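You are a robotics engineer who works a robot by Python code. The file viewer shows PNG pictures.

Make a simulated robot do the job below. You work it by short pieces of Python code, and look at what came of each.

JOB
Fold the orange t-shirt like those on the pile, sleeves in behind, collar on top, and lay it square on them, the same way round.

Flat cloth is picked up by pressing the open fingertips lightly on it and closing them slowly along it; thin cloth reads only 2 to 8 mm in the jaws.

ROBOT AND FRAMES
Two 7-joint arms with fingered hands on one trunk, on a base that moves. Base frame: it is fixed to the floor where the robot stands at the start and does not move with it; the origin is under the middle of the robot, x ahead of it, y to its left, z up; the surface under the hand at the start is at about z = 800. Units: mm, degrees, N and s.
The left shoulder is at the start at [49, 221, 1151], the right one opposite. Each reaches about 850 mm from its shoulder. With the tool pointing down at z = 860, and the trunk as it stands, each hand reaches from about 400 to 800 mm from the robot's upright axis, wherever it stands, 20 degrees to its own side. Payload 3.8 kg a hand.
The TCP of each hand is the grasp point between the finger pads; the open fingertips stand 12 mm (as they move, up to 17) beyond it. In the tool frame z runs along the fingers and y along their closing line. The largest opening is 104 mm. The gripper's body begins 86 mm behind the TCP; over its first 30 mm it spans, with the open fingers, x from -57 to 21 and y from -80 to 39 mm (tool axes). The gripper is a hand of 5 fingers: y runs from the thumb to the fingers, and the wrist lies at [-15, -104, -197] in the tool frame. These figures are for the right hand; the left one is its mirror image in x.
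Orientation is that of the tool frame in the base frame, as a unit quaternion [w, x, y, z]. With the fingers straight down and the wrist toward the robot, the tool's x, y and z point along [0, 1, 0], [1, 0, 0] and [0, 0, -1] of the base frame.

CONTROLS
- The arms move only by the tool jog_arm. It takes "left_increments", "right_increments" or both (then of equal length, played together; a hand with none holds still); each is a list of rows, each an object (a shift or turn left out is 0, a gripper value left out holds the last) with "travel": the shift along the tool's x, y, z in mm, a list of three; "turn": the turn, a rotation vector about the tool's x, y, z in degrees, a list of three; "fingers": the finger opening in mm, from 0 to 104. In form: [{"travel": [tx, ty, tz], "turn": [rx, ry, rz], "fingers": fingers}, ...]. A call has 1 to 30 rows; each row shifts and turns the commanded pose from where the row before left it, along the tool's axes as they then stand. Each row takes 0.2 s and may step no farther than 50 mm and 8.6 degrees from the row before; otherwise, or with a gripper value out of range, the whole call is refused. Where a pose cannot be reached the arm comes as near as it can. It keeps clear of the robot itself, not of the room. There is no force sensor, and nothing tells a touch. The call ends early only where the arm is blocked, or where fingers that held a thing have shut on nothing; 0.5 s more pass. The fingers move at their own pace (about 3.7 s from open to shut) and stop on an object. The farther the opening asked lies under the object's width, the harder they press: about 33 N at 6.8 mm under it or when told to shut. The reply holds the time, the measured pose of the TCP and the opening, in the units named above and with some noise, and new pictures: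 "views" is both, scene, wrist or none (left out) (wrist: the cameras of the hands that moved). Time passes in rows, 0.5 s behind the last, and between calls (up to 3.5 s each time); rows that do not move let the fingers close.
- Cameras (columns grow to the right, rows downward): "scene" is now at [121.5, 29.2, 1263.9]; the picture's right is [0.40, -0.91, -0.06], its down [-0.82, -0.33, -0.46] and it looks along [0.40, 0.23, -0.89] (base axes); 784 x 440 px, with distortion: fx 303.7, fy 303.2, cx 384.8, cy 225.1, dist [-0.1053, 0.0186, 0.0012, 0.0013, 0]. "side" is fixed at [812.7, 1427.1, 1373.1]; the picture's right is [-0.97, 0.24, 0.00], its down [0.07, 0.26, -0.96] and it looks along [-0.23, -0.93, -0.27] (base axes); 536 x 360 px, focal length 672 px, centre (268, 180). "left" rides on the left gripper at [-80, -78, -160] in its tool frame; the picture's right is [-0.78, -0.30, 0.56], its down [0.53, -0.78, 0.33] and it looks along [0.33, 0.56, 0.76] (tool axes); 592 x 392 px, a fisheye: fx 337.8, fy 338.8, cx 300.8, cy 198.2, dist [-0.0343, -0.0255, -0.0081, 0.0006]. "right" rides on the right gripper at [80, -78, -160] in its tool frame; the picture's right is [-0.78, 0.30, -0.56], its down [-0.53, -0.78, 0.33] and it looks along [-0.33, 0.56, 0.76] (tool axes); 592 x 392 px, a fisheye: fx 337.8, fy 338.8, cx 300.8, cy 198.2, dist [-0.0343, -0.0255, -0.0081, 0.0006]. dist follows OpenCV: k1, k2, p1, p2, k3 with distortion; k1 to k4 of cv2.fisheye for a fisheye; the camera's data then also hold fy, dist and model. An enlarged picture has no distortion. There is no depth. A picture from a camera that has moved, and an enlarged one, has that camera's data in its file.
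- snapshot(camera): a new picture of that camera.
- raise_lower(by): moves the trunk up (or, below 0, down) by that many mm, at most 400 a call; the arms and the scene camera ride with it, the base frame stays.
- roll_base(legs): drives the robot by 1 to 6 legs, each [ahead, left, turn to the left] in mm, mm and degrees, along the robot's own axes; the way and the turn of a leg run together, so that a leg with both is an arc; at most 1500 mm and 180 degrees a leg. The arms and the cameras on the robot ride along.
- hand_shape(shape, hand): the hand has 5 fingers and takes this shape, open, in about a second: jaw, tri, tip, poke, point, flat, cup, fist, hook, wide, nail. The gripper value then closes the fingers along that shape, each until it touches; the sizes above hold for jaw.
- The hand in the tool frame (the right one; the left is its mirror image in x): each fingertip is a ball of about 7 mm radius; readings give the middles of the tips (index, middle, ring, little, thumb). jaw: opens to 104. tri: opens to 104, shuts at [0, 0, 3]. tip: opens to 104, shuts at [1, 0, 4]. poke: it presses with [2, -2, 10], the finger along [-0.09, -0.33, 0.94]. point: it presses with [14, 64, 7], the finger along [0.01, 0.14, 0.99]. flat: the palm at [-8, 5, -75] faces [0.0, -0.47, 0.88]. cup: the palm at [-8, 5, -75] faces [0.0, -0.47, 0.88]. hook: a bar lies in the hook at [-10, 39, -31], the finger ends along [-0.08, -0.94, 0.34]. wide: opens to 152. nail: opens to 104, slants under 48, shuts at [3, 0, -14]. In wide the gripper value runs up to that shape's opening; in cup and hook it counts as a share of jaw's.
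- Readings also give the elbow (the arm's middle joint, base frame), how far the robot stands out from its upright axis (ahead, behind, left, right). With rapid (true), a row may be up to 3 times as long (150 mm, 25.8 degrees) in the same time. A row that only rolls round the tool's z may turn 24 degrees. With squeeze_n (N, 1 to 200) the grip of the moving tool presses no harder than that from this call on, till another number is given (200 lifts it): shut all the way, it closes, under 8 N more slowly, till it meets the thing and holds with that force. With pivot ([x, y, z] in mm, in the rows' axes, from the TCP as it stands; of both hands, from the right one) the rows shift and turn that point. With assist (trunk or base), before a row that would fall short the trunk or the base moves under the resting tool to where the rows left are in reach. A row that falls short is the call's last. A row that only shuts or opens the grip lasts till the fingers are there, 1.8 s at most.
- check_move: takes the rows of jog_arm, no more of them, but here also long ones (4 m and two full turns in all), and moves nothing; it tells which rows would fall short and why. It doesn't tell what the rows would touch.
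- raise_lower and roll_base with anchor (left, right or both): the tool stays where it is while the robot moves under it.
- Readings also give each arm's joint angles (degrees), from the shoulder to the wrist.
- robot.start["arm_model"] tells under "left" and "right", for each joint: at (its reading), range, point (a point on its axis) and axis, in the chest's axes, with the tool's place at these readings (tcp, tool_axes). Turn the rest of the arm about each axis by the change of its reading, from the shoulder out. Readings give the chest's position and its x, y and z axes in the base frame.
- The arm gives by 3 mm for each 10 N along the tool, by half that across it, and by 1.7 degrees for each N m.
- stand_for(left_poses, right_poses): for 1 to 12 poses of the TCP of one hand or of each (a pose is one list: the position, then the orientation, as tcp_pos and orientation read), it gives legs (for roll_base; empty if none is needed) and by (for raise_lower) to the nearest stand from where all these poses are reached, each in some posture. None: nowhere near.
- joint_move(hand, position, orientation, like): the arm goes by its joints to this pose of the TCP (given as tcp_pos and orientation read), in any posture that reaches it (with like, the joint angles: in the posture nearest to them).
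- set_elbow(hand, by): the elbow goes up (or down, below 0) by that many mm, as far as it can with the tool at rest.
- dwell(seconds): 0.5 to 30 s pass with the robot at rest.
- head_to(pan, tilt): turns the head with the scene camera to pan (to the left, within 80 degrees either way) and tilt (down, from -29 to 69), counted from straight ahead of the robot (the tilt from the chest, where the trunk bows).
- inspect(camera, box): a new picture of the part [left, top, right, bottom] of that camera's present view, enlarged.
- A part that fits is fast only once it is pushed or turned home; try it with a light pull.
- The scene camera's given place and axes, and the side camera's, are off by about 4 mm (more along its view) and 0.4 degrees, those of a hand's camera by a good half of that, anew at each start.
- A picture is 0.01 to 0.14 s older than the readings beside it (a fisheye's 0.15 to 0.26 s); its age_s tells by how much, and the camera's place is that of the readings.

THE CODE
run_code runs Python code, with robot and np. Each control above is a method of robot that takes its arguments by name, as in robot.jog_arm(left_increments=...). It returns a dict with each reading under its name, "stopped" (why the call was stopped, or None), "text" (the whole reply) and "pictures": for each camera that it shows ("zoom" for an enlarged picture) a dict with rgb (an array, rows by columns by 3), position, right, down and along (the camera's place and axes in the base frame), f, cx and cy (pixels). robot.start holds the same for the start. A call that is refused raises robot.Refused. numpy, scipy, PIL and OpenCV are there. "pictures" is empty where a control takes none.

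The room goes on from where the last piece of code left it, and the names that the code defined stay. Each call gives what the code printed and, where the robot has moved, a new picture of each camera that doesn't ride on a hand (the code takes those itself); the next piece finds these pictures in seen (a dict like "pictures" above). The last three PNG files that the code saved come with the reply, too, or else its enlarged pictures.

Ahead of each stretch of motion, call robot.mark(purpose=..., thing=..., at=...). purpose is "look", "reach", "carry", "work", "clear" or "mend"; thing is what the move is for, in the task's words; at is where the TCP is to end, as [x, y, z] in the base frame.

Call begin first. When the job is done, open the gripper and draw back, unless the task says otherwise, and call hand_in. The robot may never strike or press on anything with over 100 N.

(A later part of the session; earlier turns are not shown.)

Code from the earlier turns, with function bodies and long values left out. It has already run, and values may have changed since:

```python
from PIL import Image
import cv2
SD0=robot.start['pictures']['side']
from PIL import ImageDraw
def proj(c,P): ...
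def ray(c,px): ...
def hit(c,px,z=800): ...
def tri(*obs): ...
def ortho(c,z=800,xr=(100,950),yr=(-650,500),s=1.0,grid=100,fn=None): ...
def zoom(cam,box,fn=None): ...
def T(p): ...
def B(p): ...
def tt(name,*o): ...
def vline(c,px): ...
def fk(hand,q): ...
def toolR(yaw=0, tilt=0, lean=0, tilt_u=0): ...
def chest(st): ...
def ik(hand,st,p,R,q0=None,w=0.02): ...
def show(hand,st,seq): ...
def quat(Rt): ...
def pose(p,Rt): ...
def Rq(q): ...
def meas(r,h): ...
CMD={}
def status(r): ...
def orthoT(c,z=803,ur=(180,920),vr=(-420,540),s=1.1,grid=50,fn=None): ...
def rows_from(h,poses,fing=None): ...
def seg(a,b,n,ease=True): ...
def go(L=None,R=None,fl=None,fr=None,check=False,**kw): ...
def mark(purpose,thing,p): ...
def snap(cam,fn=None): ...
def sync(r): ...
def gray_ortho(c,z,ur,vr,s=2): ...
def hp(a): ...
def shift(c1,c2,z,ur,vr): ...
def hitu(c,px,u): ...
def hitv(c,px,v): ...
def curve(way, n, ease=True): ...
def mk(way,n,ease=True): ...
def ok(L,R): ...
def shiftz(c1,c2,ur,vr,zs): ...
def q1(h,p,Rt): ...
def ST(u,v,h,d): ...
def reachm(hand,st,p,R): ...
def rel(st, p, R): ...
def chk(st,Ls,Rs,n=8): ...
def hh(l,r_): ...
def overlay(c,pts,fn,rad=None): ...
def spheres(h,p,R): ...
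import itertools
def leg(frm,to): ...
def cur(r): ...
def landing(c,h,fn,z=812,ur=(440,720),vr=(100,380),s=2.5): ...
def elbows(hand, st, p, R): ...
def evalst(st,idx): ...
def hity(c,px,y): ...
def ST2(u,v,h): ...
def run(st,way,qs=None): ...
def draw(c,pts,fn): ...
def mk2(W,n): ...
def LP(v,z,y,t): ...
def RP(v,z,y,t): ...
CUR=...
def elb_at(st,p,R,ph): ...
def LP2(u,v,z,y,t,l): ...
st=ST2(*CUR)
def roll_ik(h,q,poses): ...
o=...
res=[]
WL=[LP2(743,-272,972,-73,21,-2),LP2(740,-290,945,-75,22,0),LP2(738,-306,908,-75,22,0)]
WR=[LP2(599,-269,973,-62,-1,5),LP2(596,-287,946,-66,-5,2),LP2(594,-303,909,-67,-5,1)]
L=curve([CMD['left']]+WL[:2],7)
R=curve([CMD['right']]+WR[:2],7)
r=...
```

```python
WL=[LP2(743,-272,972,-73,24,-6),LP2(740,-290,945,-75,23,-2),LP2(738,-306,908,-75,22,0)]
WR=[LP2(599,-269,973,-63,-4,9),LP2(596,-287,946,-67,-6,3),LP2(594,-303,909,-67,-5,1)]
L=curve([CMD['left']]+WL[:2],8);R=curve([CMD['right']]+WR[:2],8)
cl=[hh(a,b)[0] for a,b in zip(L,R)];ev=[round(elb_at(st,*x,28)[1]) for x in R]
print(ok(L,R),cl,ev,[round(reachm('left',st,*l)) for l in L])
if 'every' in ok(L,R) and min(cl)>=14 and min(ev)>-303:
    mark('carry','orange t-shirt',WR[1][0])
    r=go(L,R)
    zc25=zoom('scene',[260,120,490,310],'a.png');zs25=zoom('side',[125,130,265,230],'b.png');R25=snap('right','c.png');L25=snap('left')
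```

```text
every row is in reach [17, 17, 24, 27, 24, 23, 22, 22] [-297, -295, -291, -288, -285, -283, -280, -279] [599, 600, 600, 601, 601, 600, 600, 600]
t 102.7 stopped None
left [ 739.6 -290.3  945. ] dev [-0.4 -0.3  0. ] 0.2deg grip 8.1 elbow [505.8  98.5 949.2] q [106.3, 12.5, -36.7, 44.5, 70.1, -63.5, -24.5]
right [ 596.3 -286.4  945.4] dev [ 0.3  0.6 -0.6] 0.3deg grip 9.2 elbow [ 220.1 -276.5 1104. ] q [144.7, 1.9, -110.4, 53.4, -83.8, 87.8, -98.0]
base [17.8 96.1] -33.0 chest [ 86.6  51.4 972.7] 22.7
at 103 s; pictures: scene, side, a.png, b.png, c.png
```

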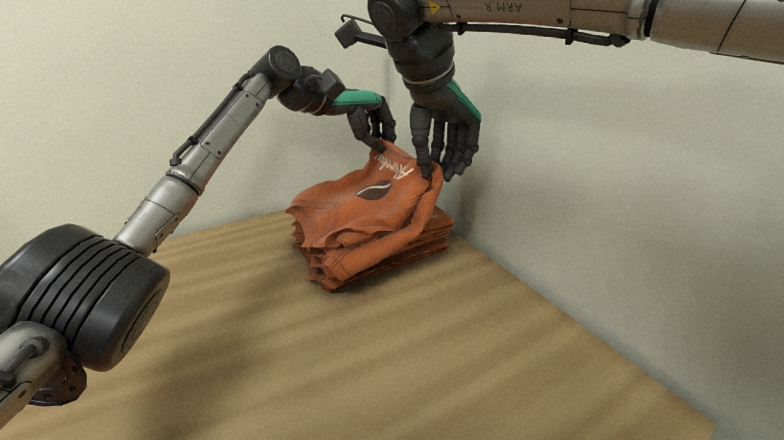

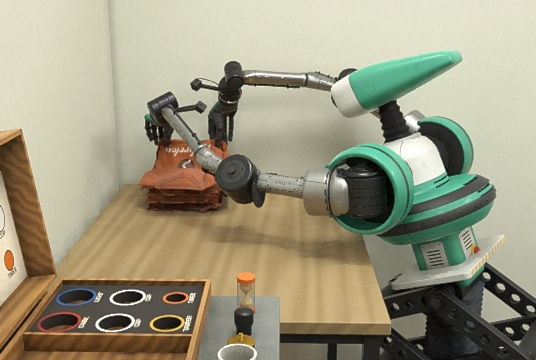

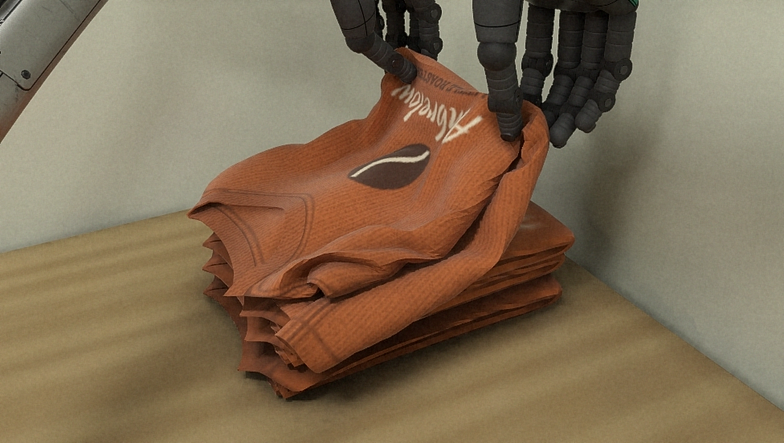

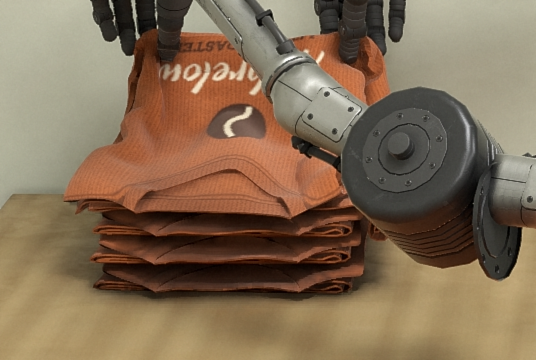

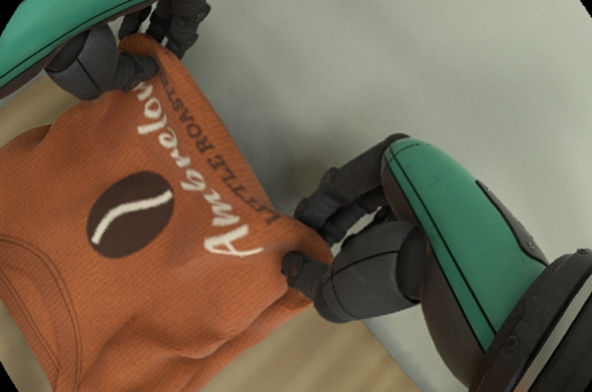

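```python
tt('far tip',(zc25,(188,214)),(zs25,(128,213)));tt('near tip',(zc25,(224,294)),(zs25,(291,219)))
tt('bean',(zc25,(389,166)),(zs25,(236,122)))
tt('hem near outer',(zc25,(326,373)),(zs25,(384,240)))
tt('pile far tip bot',(zc25,(205,292)),(zs25,(156,298)));tt('pile near tip bot',(zc25,(242,370)),(zs25,(298,297)))
print('far shoulder',hitv(zs25,(63,198),-115),'pile far shoulder',hitv(zs25,(100,219),-118))
print('fold far',hitv(zs25,(131,55),-295),'fold near',hitv(zs25,(385,65),-295),'pile',proj(zs25,B((764,-328,858))),proj(zs25,B((584,-332,857))))
```

```text
far tip [ 690.5 -280.5  870.6] [739.6 -92.2 870.6] [0.4, 0.4]
near tip [ 576.4 -247.7  868. ] [620.9 -90.1 868. ] [0.3, 0.3]
bean [ 594.9 -400.2  901.3] [ 678.2 -232.6  901.3] [2.4, 2.4]
hem near outer [ 503.3 -268.4  838.9] [ 555.6 -129.   838.9] [1.5, 1.5]
pile far tip bot [ 674.6 -273.   808.5] [722.3 -89.1 808.5] [1.6, 1.6]
pile near tip bot [ 573.2 -247.1  808.6] [617.6 -90.3 808.6] [0.7, 0.7]
far shoulder [ 791.6 -115.   875.5] pile far shoulder [ 765.7 -118.   858.6]
fold far [ 770.4 -295.   942.4] fold near [ 567.  -295.   935.1] pile [150.5 146.2] [369.3 147.1]
at 103 s; pictures: none, as the robot has not moved
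```

```python
WL=[LP2(737,-301,924,-75,22,0),LP2(736,-308,901,-75,21,0)]
WR=[LP2(593,-297,925,-67,-5,2),LP2(592,-303,902,-67,-5,2)]
L=curve([CMD['left']]+WL,6);R=curve([CMD['right']]+WR,6)
cl=[hh(a,b)[0] for a,b in zip(L,R)];ev=[round(elb_at(st,*x,25)[1]) for x in R]
print(ok(L,R),cl,ev,[round(reachm('left',st,*l)) for l in L])
if 'every' in ok(L,R) and min(cl)>=14 and min(ev)>-303:
    mark('carry','orange t-shirt',WR[1][0])
    r=go(L,R)
    zc26=zoom('scene',[270,130,500,310],'a.png');zs26=zoom('side',[125,130,265,230],'b.png');R26=snap('right','c.png');L26=snap('left')
```

```text
every row is in reach [21, 19, 18, 16, 15, 14] [-284, -288, -292, -296, -300, -302] [599, 599, 598, 599, 599, 600]
t 104.8 stopped None
left [ 734.7 -308.3  901.6] dev [-1.3 -0.3  0.6] 0.4deg grip 8.1 elbow [500.8  89.5 931.8] q [103.1, 10.7, -38.7, 44.8, 67.1, -60.1, -24.2]
right [ 592.7 -303.6  902.9] dev [ 0.7 -0.6  0.9] 0.1deg grip 9.2 elbow [ 215.9 -295.2 1093. ] q [142.3, 5.3, -112.7, 59.8, -86.7, 84.2, -95.1]
base [17.8 96.1] -33.0 chest [ 86.5  51.4 972.7] 22.7
at 108 s; pictures: scene, side, a.png, b.png, c.png
```

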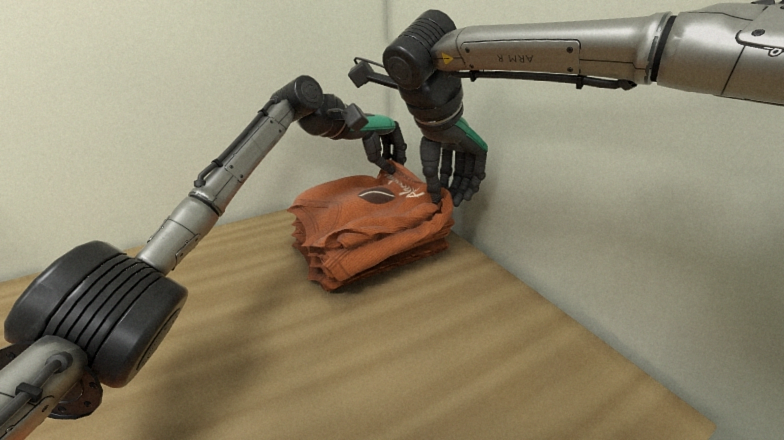

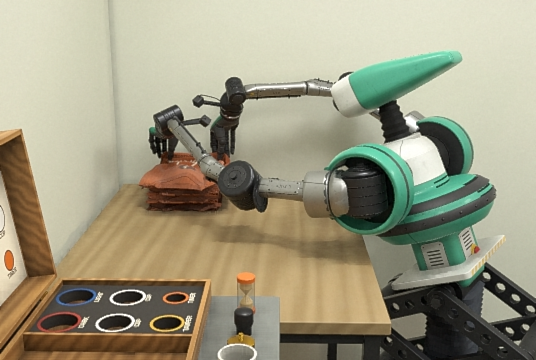

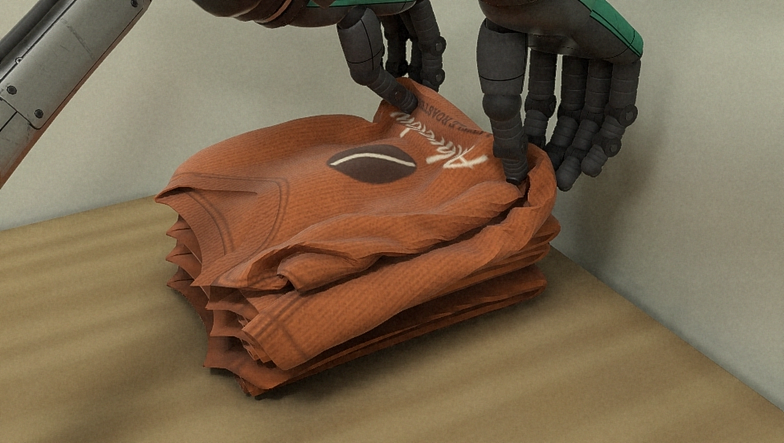

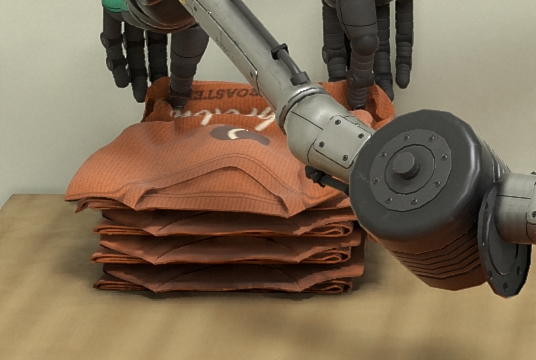

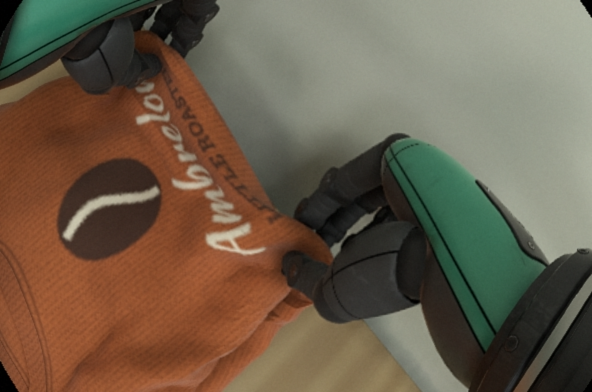

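```python
L=seg(CMD['left'],LP2(735,-316,905,-75,23,0),8,False);R=seg(CMD['right'],LP2(592,-309,907,-68,-5,1),8,False)
cl=[hh(a,b)[0] for a,b in zip(L,R)];ev=[round(elb_at(st,*x,30)[1]) for x in R]
print(ok(L,R),cl,ev,round(reachm('left',st,*L[-1])),round(min(p[1]-r_ for p,r_,n in spheres('right',*R[-1]))))
f=list(np.linspace(14,44,7))+[44]
if 'every' in ok(L,R) and min(cl)>=13 and min(ev)>-303:
    mark('clear','orange t-shirt',R[-1][0])
    r=go(L,R,f,f)
    zc27=zoom('scene',[270,130,500,310],'a.png');L27=snap('left','b.png');R27=snap('right','c.png')
```

```text
every row is in reach [15, 16, 17, 18, 18, 19, 20, 21] [-296, -295, -295, -294, -293, -293, -292, -292] 600 -373
t 110.8 stopped None
left [ 734.  -316.8  905.5] dev [-1.  -0.8  0.5] 0.2deg grip 42.3 elbow [498.9  85.8 931.9] q [103.0, 9.8, -38.2, 44.1, 67.1, -58.4, -24.4]
right [ 591.3 -308.6  907.4] dev [-0.7  0.4  0.4] 0.3deg grip 42.5 elbow [ 217.5 -293.8 1093. ] q [142.3, 4.8, -112.7, 58.1, -86.4, 85.4, -96.4]
base [17.8 96.1] -33.0 chest [ 86.5  51.4 972.7] 22.7
at 111 s; pictures: scene, side, a.png, b.png, c.png
```

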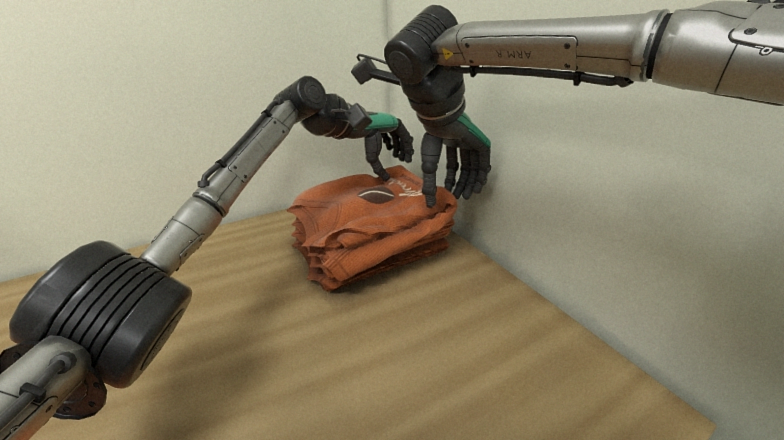

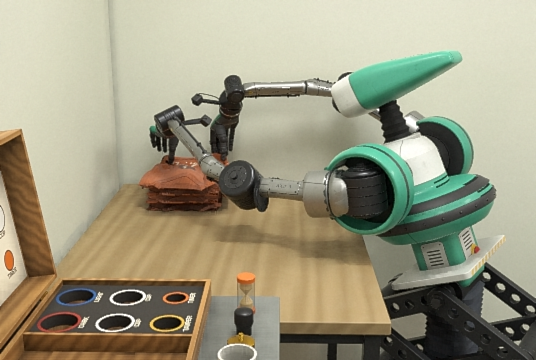

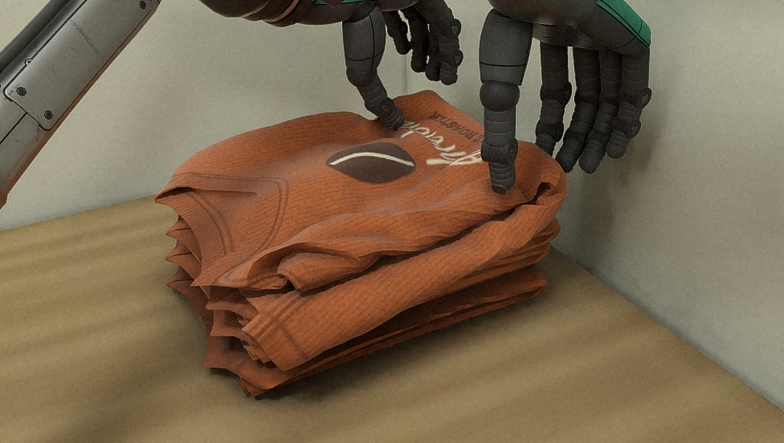

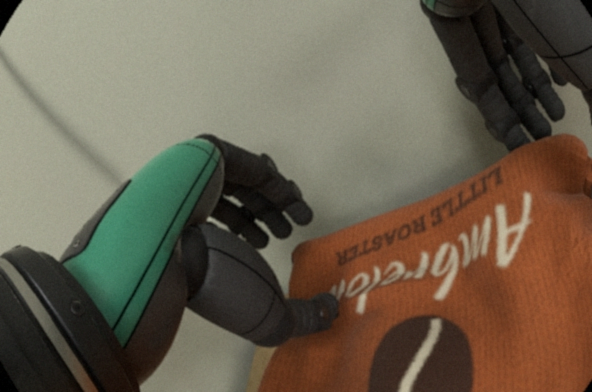

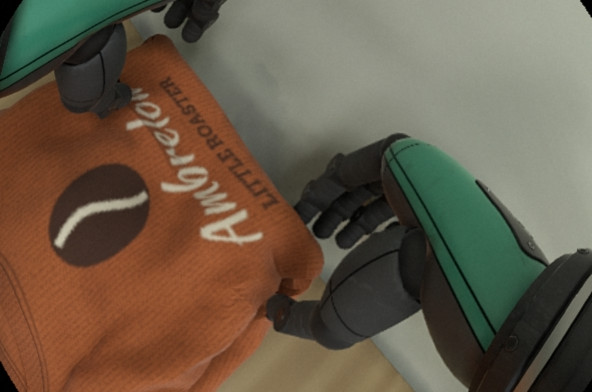

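```python
WL=[LP2(733,-314,935,-75,24,0),LP2(722,-280,975,-76,22,-3),LP2(700,-170,1010,-80,14,-6)]
WR=[LP2(591,-311,937,-68,-4,2),LP2(584,-280,977,-63,-3,6),LP2(545,-160,1015,-52,4,7)]
L=curve([CMD['left']]+WL,13);R=curve([CMD['right']]+WR,13)
cl=[hh(a,b)[0] for a,b in zip(L,R)];ev=[round(elb_at(st,*x,25)[1]) for x in R]
o=ok(L,R);print(o,cl,ev,[round(reachm('left',st,*l)) for l in L],min(round(min(p[1]-r_ for p,r_,n in spheres('right',*x))) for x in R))
if 'every' in o and min(cl)>=13 and min(ev)>-303:
    mark('clear','orange t-shirt',R[-1][0])
    r=go(L,R)
    S28=snap('scene');zc28=zoom('scene',[270,140,490,310],'a.png');zs28=zoom('side',[125,140,255,230],'b.png');L28=snap('left');R28=snap('right','c.png')
```

```text
every row is in reach [22, 24, 24, 23, 21, 18, 16, 17, 20, 26, 32, 39, 45] [-296, -294, -295, -296, -298, -298, -297, -296, -294, -293, -291, -289, -288] [600, 600, 601, 600, 597, 593, 590, 587, 584, 581, 577, 574, 571] -375
t 114.2 stopped None
left [ 698.9 -170.4 1010.8] dev [-1.1 -0.4  0.8] 0.1deg grip 42.5 elbow [526.3 160.8 966.1] q [109.5, 25.2, -33.6, 59.1, 78.7, -87.7, -18.5]
right [ 543.9 -159.2 1015.2] dev [-1.1  0.8  0.2] 0.2deg grip 42.7 elbow [ 178.4 -283.5 1148. ] q [154.1, 7.6, -96.6, 81.0, -90.5, 90.2, -87.9]
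base [17.8 96.1] -33.0 chest [ 86.5  51.5 972.2] 22.7
at 114 s; pictures: scene, side, a.png, b.png, c.png
```

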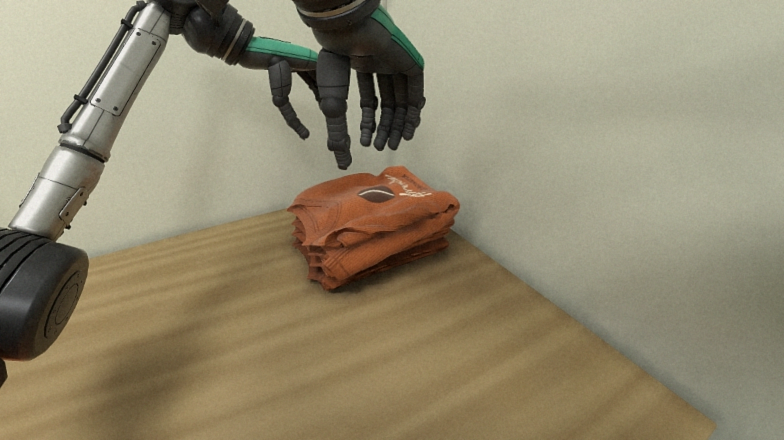

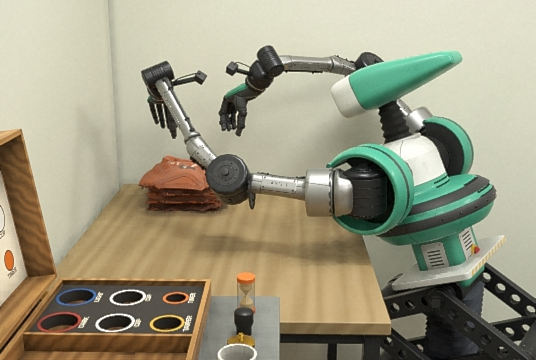

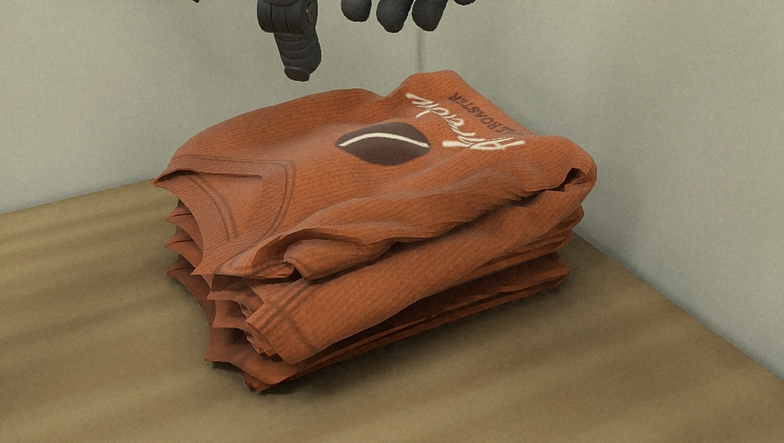

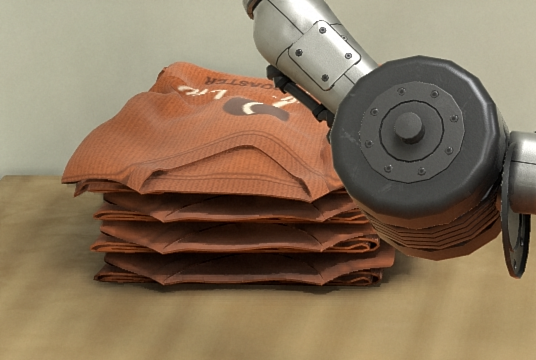

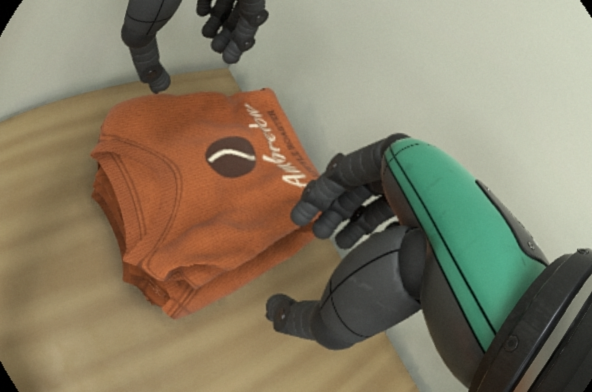

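```python
def outline(c,z,fn):
    ur=(500,850);vr=(-400,-30);s=2
    I=orthoT(c,z,ur,vr,s,50);d=ImageDraw.Draw(I)
    P=[(717,-94),(764,-118),(766,-333),(575,-335),(568,-121),(612,-95)]
    d.line([((vr[1]-v)*s,(ur[1]-u)*s) for u,v in P+P[:1]],fill=(0,255,0),width=1);I.save(fn)
outline(R28,885,'a.png');outline(L28,885,'b.png');Image.fromarray(L28['rgb']).save('c.png')
tt('bean',(zc28,(383,143)),(R28,(231,157)),(zs28,(256,109)))
tt('far tip',(zc28,(153,184)),(R28,(91,154)),(zs28,(139,194)))
tt('near tip',(zc28,(193,273)),(R28,(123,261)),(zs28,(311,203)))
tt('fold far corner',(zc28,(447,72)),(R28,(270,90)),(zs28,(180,62)))
tt('hem near corner',(zc28,(290,362)),(R28,(174,319)))
tt('far shoulder',(zs28,(62,181)),(R28,(104,120)))
```

```text
bean [ 593.3 -403.2  890.9] [ 677.4 -235.9  890.9] [2.3, 2.1, 2.0]
far tip [ 687.3 -280.6  872.4] [736.5 -93.2 872.4] [1.8, 2.4, 1.0]
near tip [ 576.8 -247.7  867.8] [621.3 -90.  867.8] [2.3, 2.4, 1.1]
fold far corner [ 637.8 -508.4  903.2] [ 747.7 -326.   903.2] [3.9, 4.9, 3.0]
hem near corner [ 504.4 -256.6  842.1] [ 553.6 -117.3  842.1] [3.8, 3.8]
far shoulder [ 729.6 -317.9  870.5] [ 787.  -118.2  870.5] [5.3, 5.3]
at 114 s; pictures: a.png, b.png, c.png
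```

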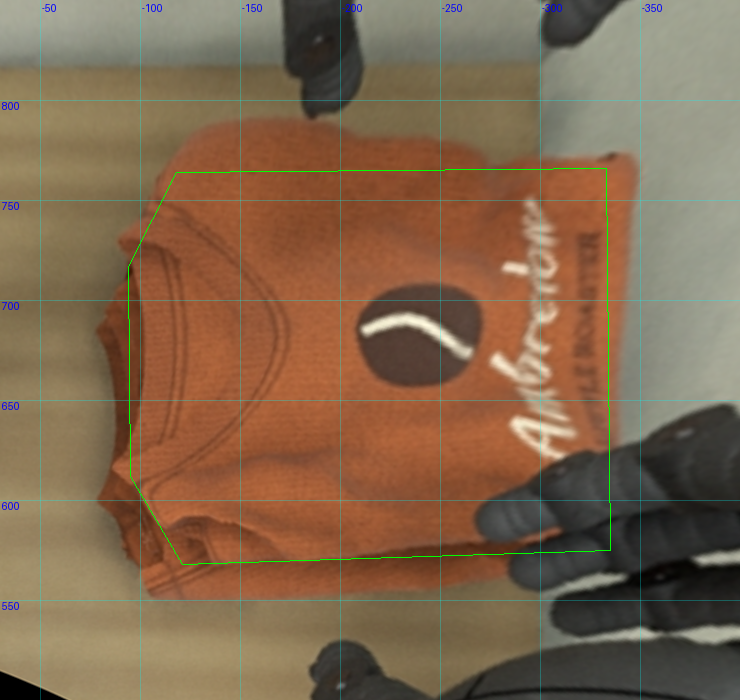

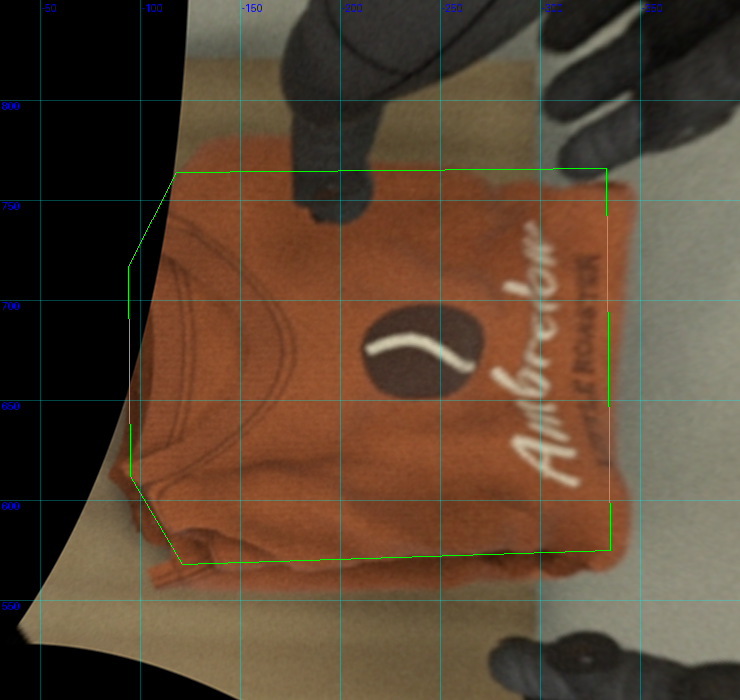

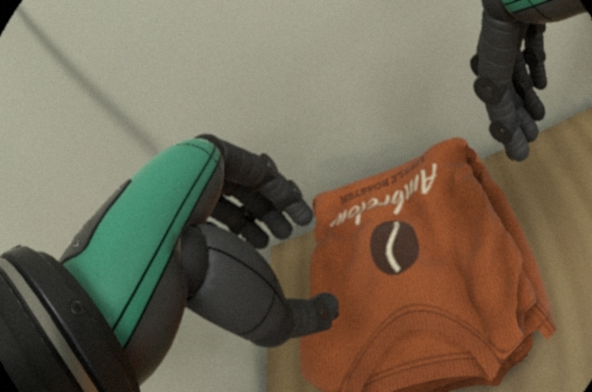

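```python
for n,px,u in [('far roll top',(350,89),750),('far roll top2',(270,108),755),('fold far',(430,72),745),('fold mid',(505,110),670),('fold near',(560,138),600),('near shoulder ridge',(300,231),590),('near roll mid',(420,215),585),('hem roll side',(400,295),556),('hem roll side2',(480,255),560)]:
    print(n,hitu(zc28,px,u))
zoom('left',[290,130,570,392],'a.png');zoom('right',[70,70,330,330],'b.png');zoom('side',[130,150,200,215],'c.png')
```

```text
far roll top [ 750.  -246.7  901.4]
far roll top2 [ 755.  -186.3  898.3]
fold far [ 745.  -311.1  903. ]
fold mid [ 670.  -329.2  894. ]
fold near [ 600.  -323.1  901. ]
near shoulder ridge [ 590.  -146.4  894.4]
near roll mid [ 585.  -215.6  885.7]
hem roll side [ 556.  -186.8  859. ]
hem roll side2 [ 560.  -239.9  864.7]
at 114 s; pictures: a.png, b.png, c.png
```

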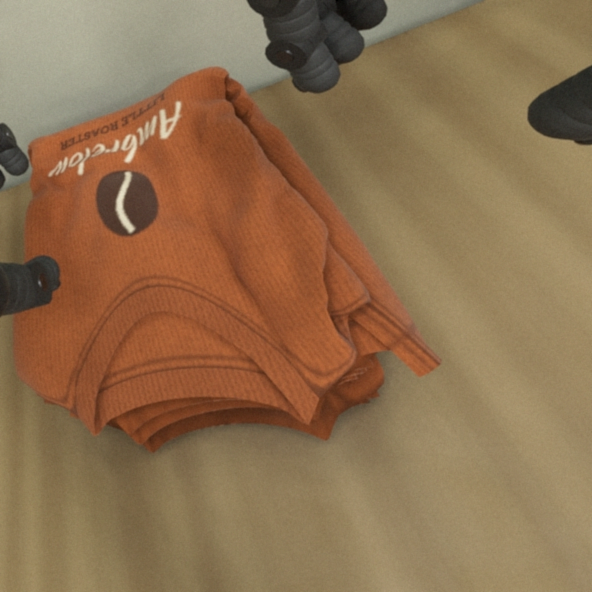

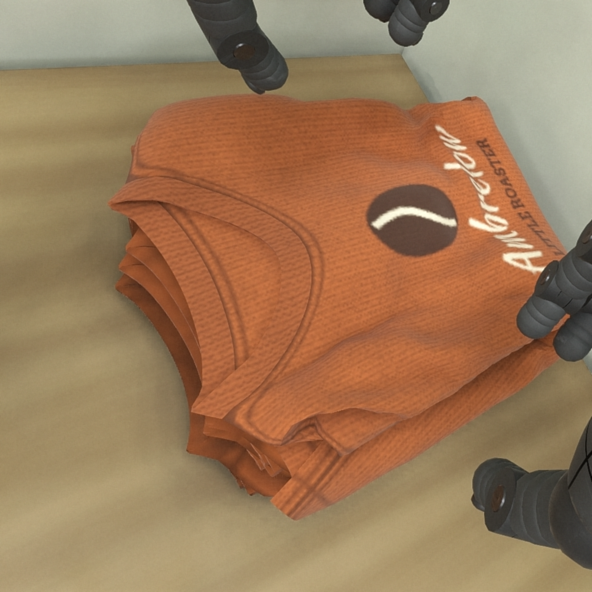

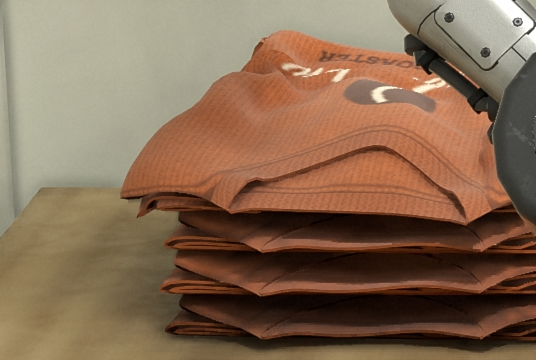

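```python
La=curve([CMD['left'],LP2(785,-156,945,-78,16,0),LP2(799,-153,900,-79,15,0),LP2(799,-153,869,-79,15,0)],10)
Ra=curve([CMD['right'],LP2(532,-140,945,-66,0,5),LP2(528,-136,895,-69,0,4),LP2(529,-136,854,-69,0,4)],10)
Lb=seg(La[-1],LP2(774,-153,870,-79,15,0),5);Rb=curve([Ra[-1],LP2(547,-136,864,-69,0,4),LP2(557,-136,874,-69,0,4)],5)
L=La+Lb;R=Ra+Rb
cl=[hh(a,b)[0] for a,b in zip(L,R)];ev=[round(elb_at(st,*x,15)[1]) for x in R]
o=ok(L,R);print(o,min(cl),ev,[round(reachm('left',st,*l)) for l in L])
if 'every' in o and min(cl)>=15 and min(ev)>-303:
    mark('reach','orange t-shirt',Ra[-1][0])
    r=go(La,Ra,58,12)
    zc29=zoom('scene',[250,140,490,320],'a.png');L29=snap('left','b.png');R29=snap('right','c.png')
```

```text
every row is in reach 46 [-295, -292, -288, -285, -283, -284, -284, -287, -288, -289, -286, -281, -276, -271, -268] [577, 584, 589, 594, 595, 596, 600, 600, 597, 596, 592, 587, 582, 577, 573]
t 116.7 stopped None
left [ 797.5 -153.9  869.8] dev [-1.5 -0.9  0.8] 0.1deg grip 55.3 elbow [524.  165.3 916.8] q [99.1, 25.7, -32.3, 46.8, 75.3, -74.1, -39.7]
right [ 528.3 -136.4  853.9] dev [-0.7 -0.4 -0.1] 0.3deg grip 12.1 elbow [ 225.1 -268.9 1101.7] q [144.1, 0.2, -105.4, 88.3, -92.0, 92.6, -59.4]
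base [17.8 96.1] -33.0 chest [ 86.5  51.3 972.1] 22.7
at 117 s; pictures: scene, side, a.png, b.png, c.png
```

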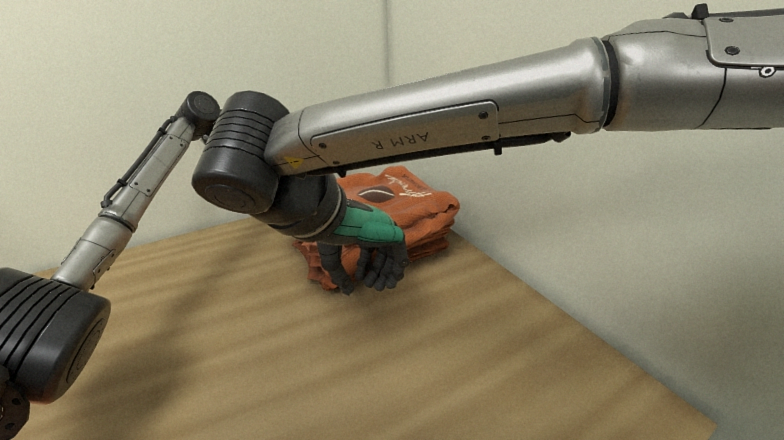

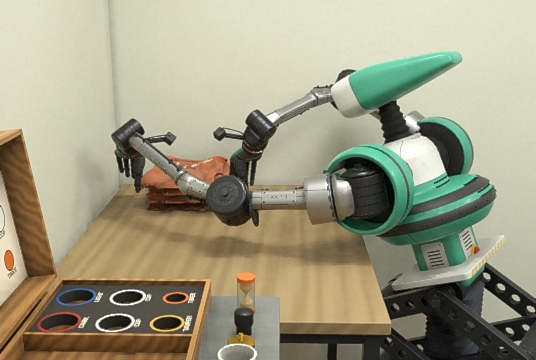

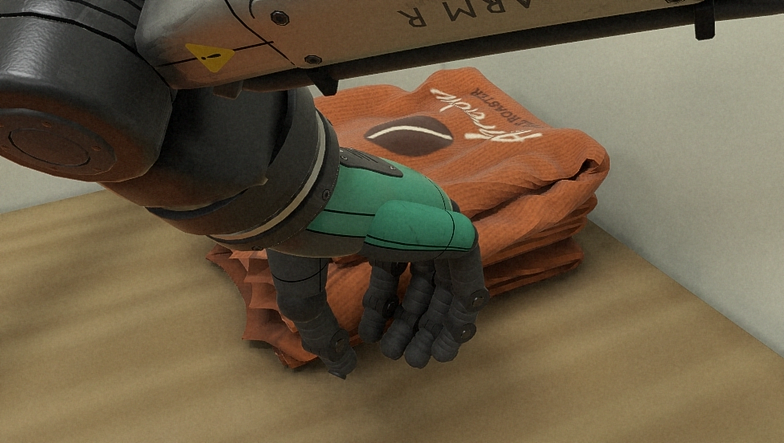

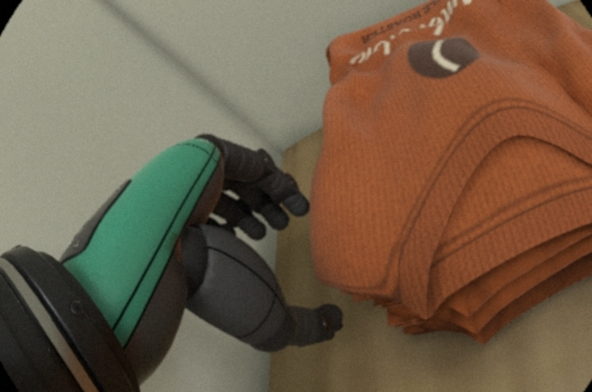

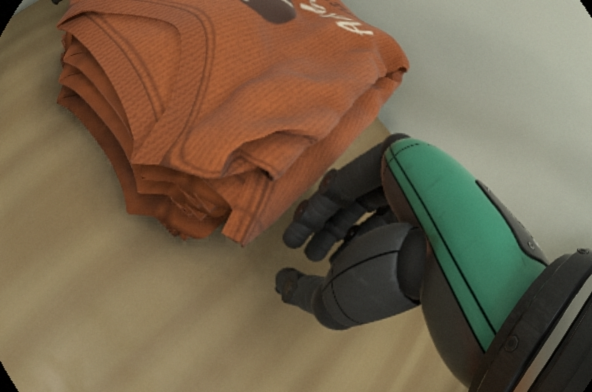

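```python
Lb=curve([CMD['left'],LP2(792,-166,872,-79,14,0),LP2(773,-169,874,-79,14,0)],7);Rb=curve([CMD['right'],LP2(547,-136,863,-69,0,4),LP2(558,-136,873,-69,0,4)],7)
o=ok(Lb,Rb);print(o)
if 'every' in o:
    mark('work','orange t-shirt',Rb[-1][0])
    r=go(Lb,Rb)
    L30=snap('left','b.png');R30=snap('right','c.png');zs30=zoom('side',[110,130,270,230],'a.png')
```

```text
every row is in reach
t 118.6 stopped None
left [ 774.1 -168.7  874.4] dev [1.1 0.3 0.4] 0.3deg grip 57.8 elbow [523.5 167.4 908.1] q [97.2, 26.0, -33.2, 54.0, 73.7, -74.7, -33.7]
right [ 555.7 -136.1  873.6] dev [-2.3 -0.1  0.6] 0.3deg grip 11.5 elbow [ 240.7 -260.8 1082.1] q [139.2, -2.7, -99.8, 78.6, -97.2, 97.4, -65.6]
base [17.8 96.1] -33.0 chest [ 86.5  51.4 972.3] 22.7
at 119 s; pictures: scene, side, b.png, c.png, a.png
```

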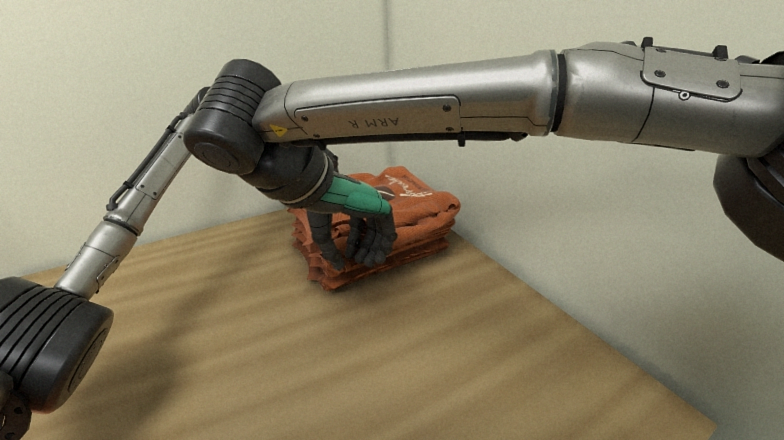

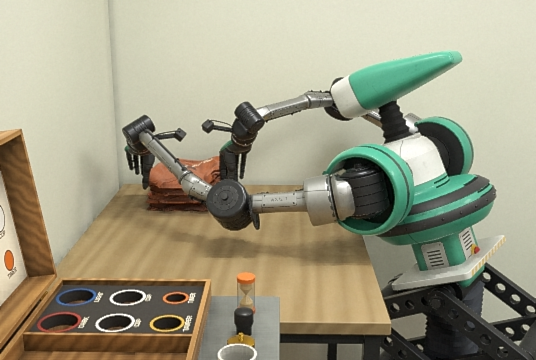

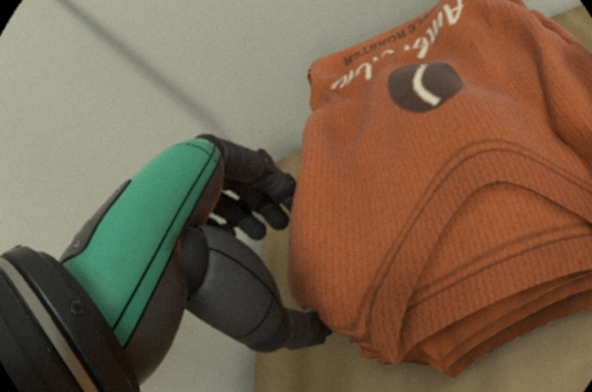

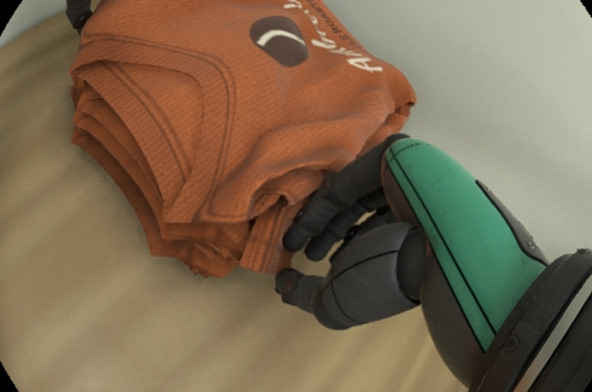

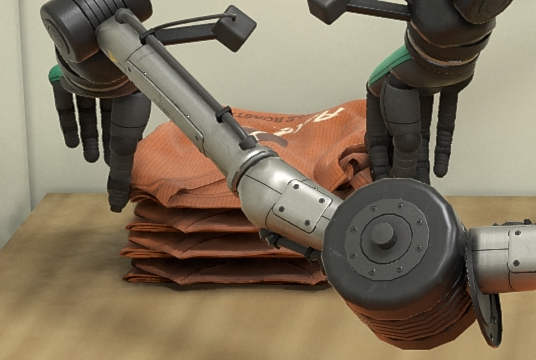

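```python
L=curve([CMD['left'],LP2(797,-166,876,-79,15,0),LP2(799,-160,925,-78,17,0),LP2(770,-135,990,-76,17,-2),LP2(690,-70,1030,-72,12,-4)],16)
R=curve([CMD['right'],LP2(534,-136,875,-69,0,4),LP2(528,-132,925,-66,0,4),LP2(520,-115,990,-55,2,5),LP2(500,-80,1030,-42,5,5)],16)
fl=[58]*6+list(np.linspace(62,104,10));fr=[12]*4+list(np.linspace(20,104,12))
cl=[hh(a,b)[0] for a,b in zip(L,R)];ev=[round(elb_at(st,*x,15)[1]) for x in R]
o=ok(L,R);print(o,min(cl),ev,[round(reachm('left',st,*l)) for l in L])
if 'every' in o and min(cl)>=15 and min(ev)>-303:
    mark('clear','orange t-shirt',R[-1][0])
    r=go(L,R,fl,fr)
    S31=snap('scene');zc31=zoom('scene',[270,140,490,310],'a.png');zs31=zoom('side',[125,140,255,230],'b.png');L31=snap('left');R31=snap('right');outline(R31,880,'c.png')
```

```text
every row is in reach 66 [-274, -281, -284, -285, -284, -282, -282, -282, -282, -281, -281, -281, -281, -280, -280, -279] [591, 600, 600, 600, 601, 602, 598, 592, 584, 577, 568, 558, 548, 538, 528, 520]
t 122.5 stopped None
left [ 690.   -70.3 1029.9] dev [ 0.  -0.3 -0.1] 0.1deg grip 99.0 elbow [530.3 234.4 949. ] q [104.2, 39.2, -28.3, 78.7, 79.0, -94.7, -7.4]
right [ 499.8  -79.9 1030. ] dev [-0.2  0.1  0. ] 0.1deg grip 95.4 elbow [ 187.3 -274.  1146.1] q [152.0, 5.3, -84.1, 88.4, -93.3, 97.6, -87.4]
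base [17.8 96.1] -33.0 chest [ 86.6  51.6 973. ] 22.6
at 126 s; pictures: scene, side, a.png, b.png, c.png
```

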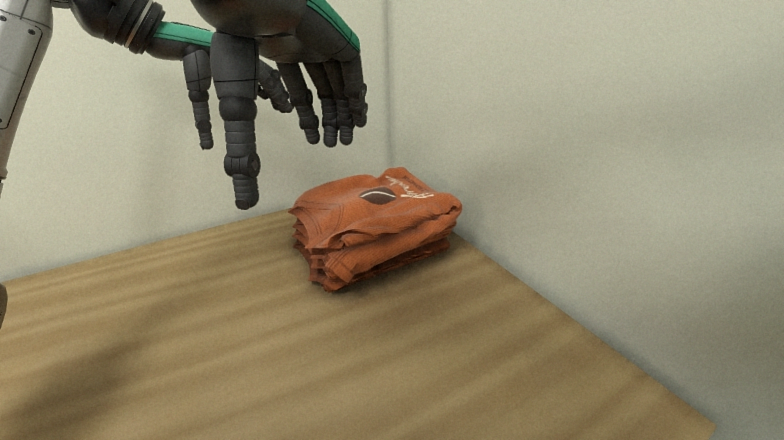

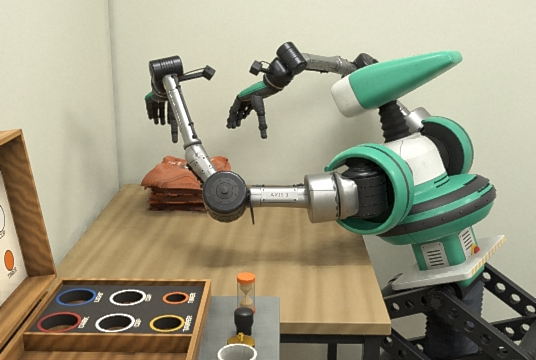

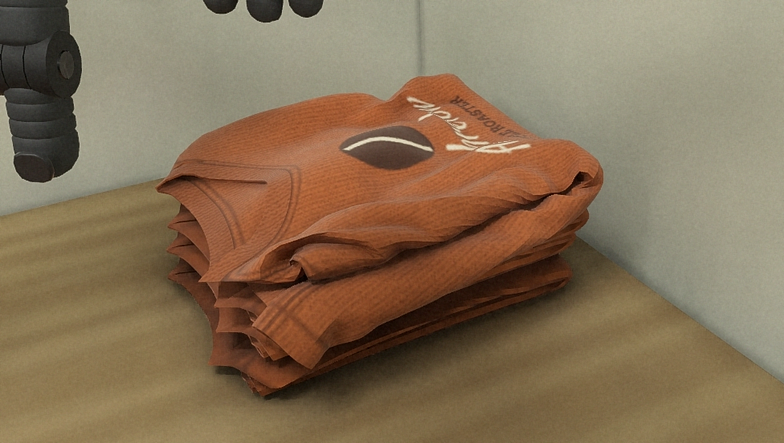

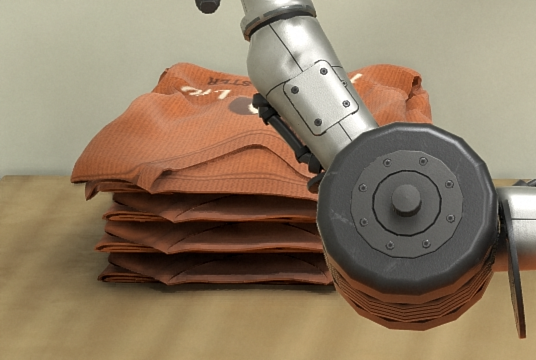

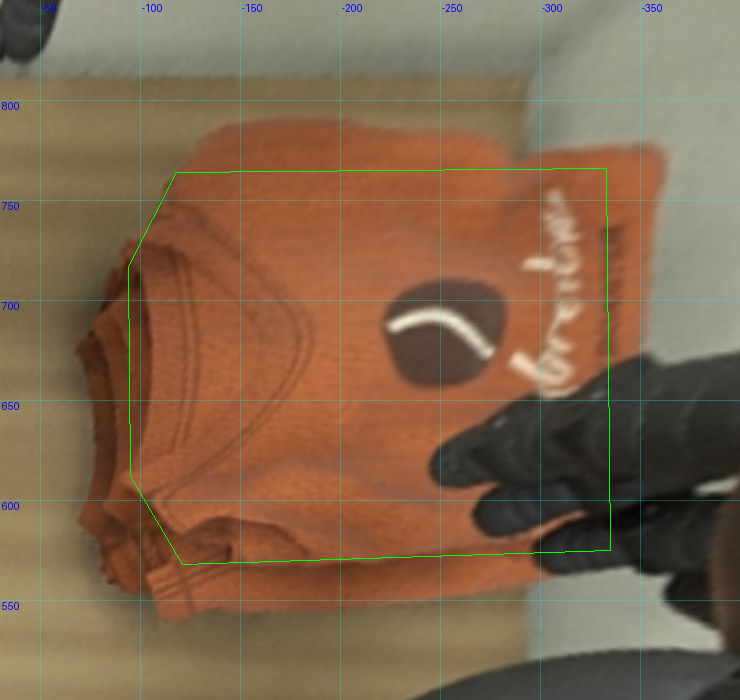

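```python
zr31=zoom('right',[70,60,340,330],'a.png');zl31=zoom('left',[280,110,560,390],'b.png')
for n,a0,b0,a1,b1 in [('pile bottom far tip',(165,267),(163,287),(168,271),(168,288)),('pile top far tip',(163,219),(160,223),(167,222),(168,223))]:
    print(n,T(tri((zc28,a0),(zs28,b0))[0]),'->',T(tri((zc31,a1),(zs31,b1))[0]))
print('pile bottom near tip',T(hit(zc28,(203,358),809)),'->',T(hit(zc31,(209,362),809)))
print('pile bottom near fold corner',T(hit(zc28,(568,272),812)),'->',T(hit(zc31,(571,275),812)))
tt('far tip',(zc31,(156,187)),(zs31,(152,194)))
print('near tip',T(hit(zc31,(199,280),867)),'bean',T(hit(zc31,(387,147),891)),'hem near',T(hit(zc31,(311,368),843)),'far shoulder',hitv(zs31,(70,181),-118))
S=snap('side'); d=np.abs(S['rgb'].astype(int)-SD0['rgb'].astype(int)).sum(2); print('side table area change',d[275:360,0:280].mean().round(1))
Image.fromarray(np.hstack([SD0['rgb'][120:,:290],S['rgb'][120:,:290]])).save('c.png')
```

```text
pile bottom far tip [722.6 -88.  812.3] -> [719.6 -88.8 811.6]
pile top far tip [722.5 -94.3 851.9] -> [717.8 -95.6 852.3]
pile bottom near tip [621.7 -87.5 809. ] -> [618.5 -89.8 809. ]
pile bottom near fold corner [ 580.9 -321.8  812. ] -> [ 579.3 -322.8  812. ]
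far tip [ 678.4 -279.8  873.2] [727.7 -94.7 873.2] [1.1, 1.1]
near tip [617.  -93.8 867. ] bean [ 669.2 -236.2  891. ] hem near [ 545.1 -129.   843. ] far shoulder [ 785.8 -118.   873.9]
side table area change 10.6
at 130 s; pictures: a.png, b.png, c.png
```

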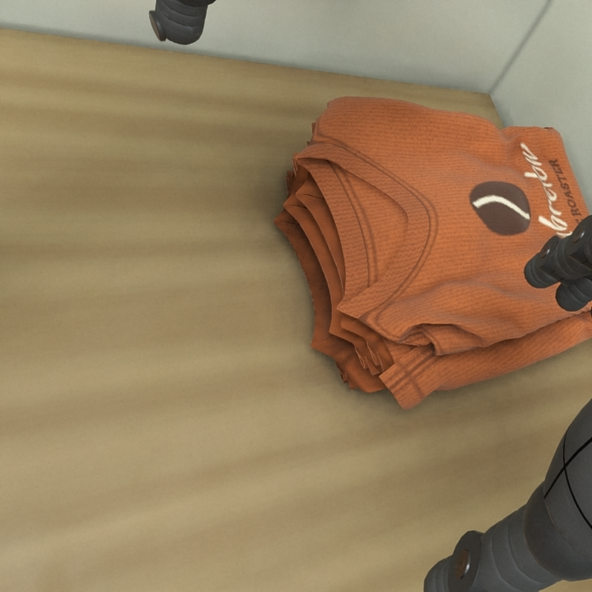

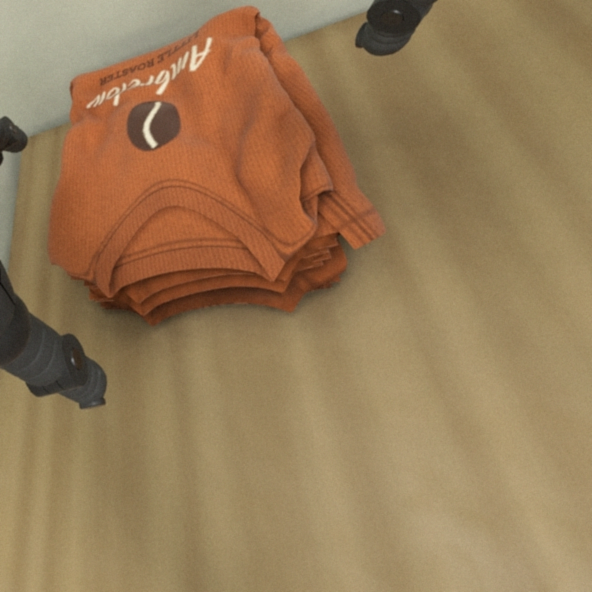

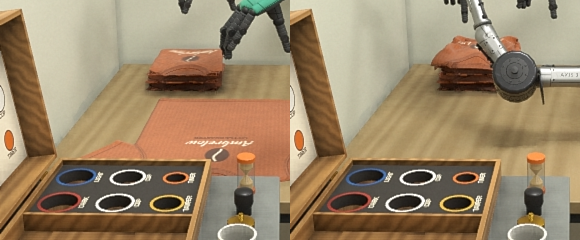

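```python
tt('hem near corner',(zc31,(311,368)),(zr31,(405,409)),(zl31,(385,231)))
tt('near collar tip',(zc31,(199,280)),(zr31,(337,308)),(zl31,(275,281)))
tt('far collar tip',(zc31,(156,187)),(zr31,(293,157)),(zl31,(90,286)))
tt('bean',(zc31,(387,147)),(zr31,(500,208)),(zl31,(153,126)))
z=zoom('scene',[270,140,490,310],'a.png')
a=cv2.GaussianBlur(z['rgb'].astype(np.float32),(0,0),2);b=cv2.GaussianBlur(zc31['rgb'].astype(np.float32),(0,0),2)
print('max change over shirt',np.abs(a-b)[60:410,140:620].max().round(1))
```

```text
hem near corner [ 491.5 -264.8  845.7] [ 543.3 -128.6  845.7] [0.8, 1.8, 1.3]
near collar tip [ 566.3 -249.   872.2] [611.4 -93.9 872.2] [1.6, 2.3, 2.1]
far collar tip [ 687.3 -288.3  870.7] [ 738.5 -100.6  870.7] [4.8, 5.1, 9.5]
bean [ 586.8 -403.   891.6] [ 671.1 -237.4  891.6] [1.5, 2.5, 1.6]
max change over shirt 3.9
at 132 s; pictures: a.png
```

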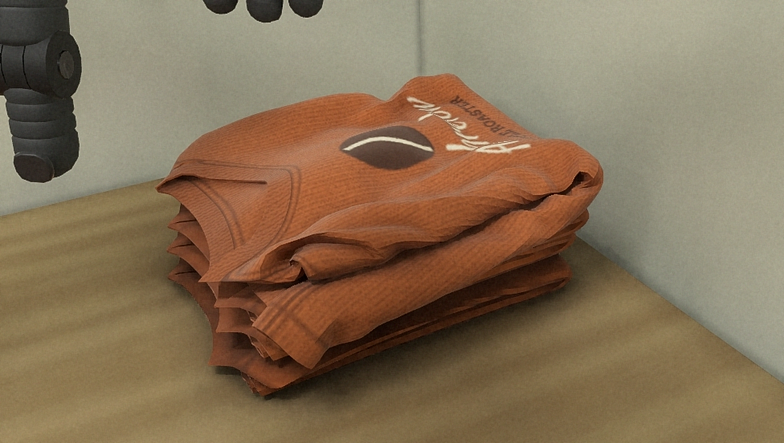

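Request:
hand_in()

```text
Handed in.
```

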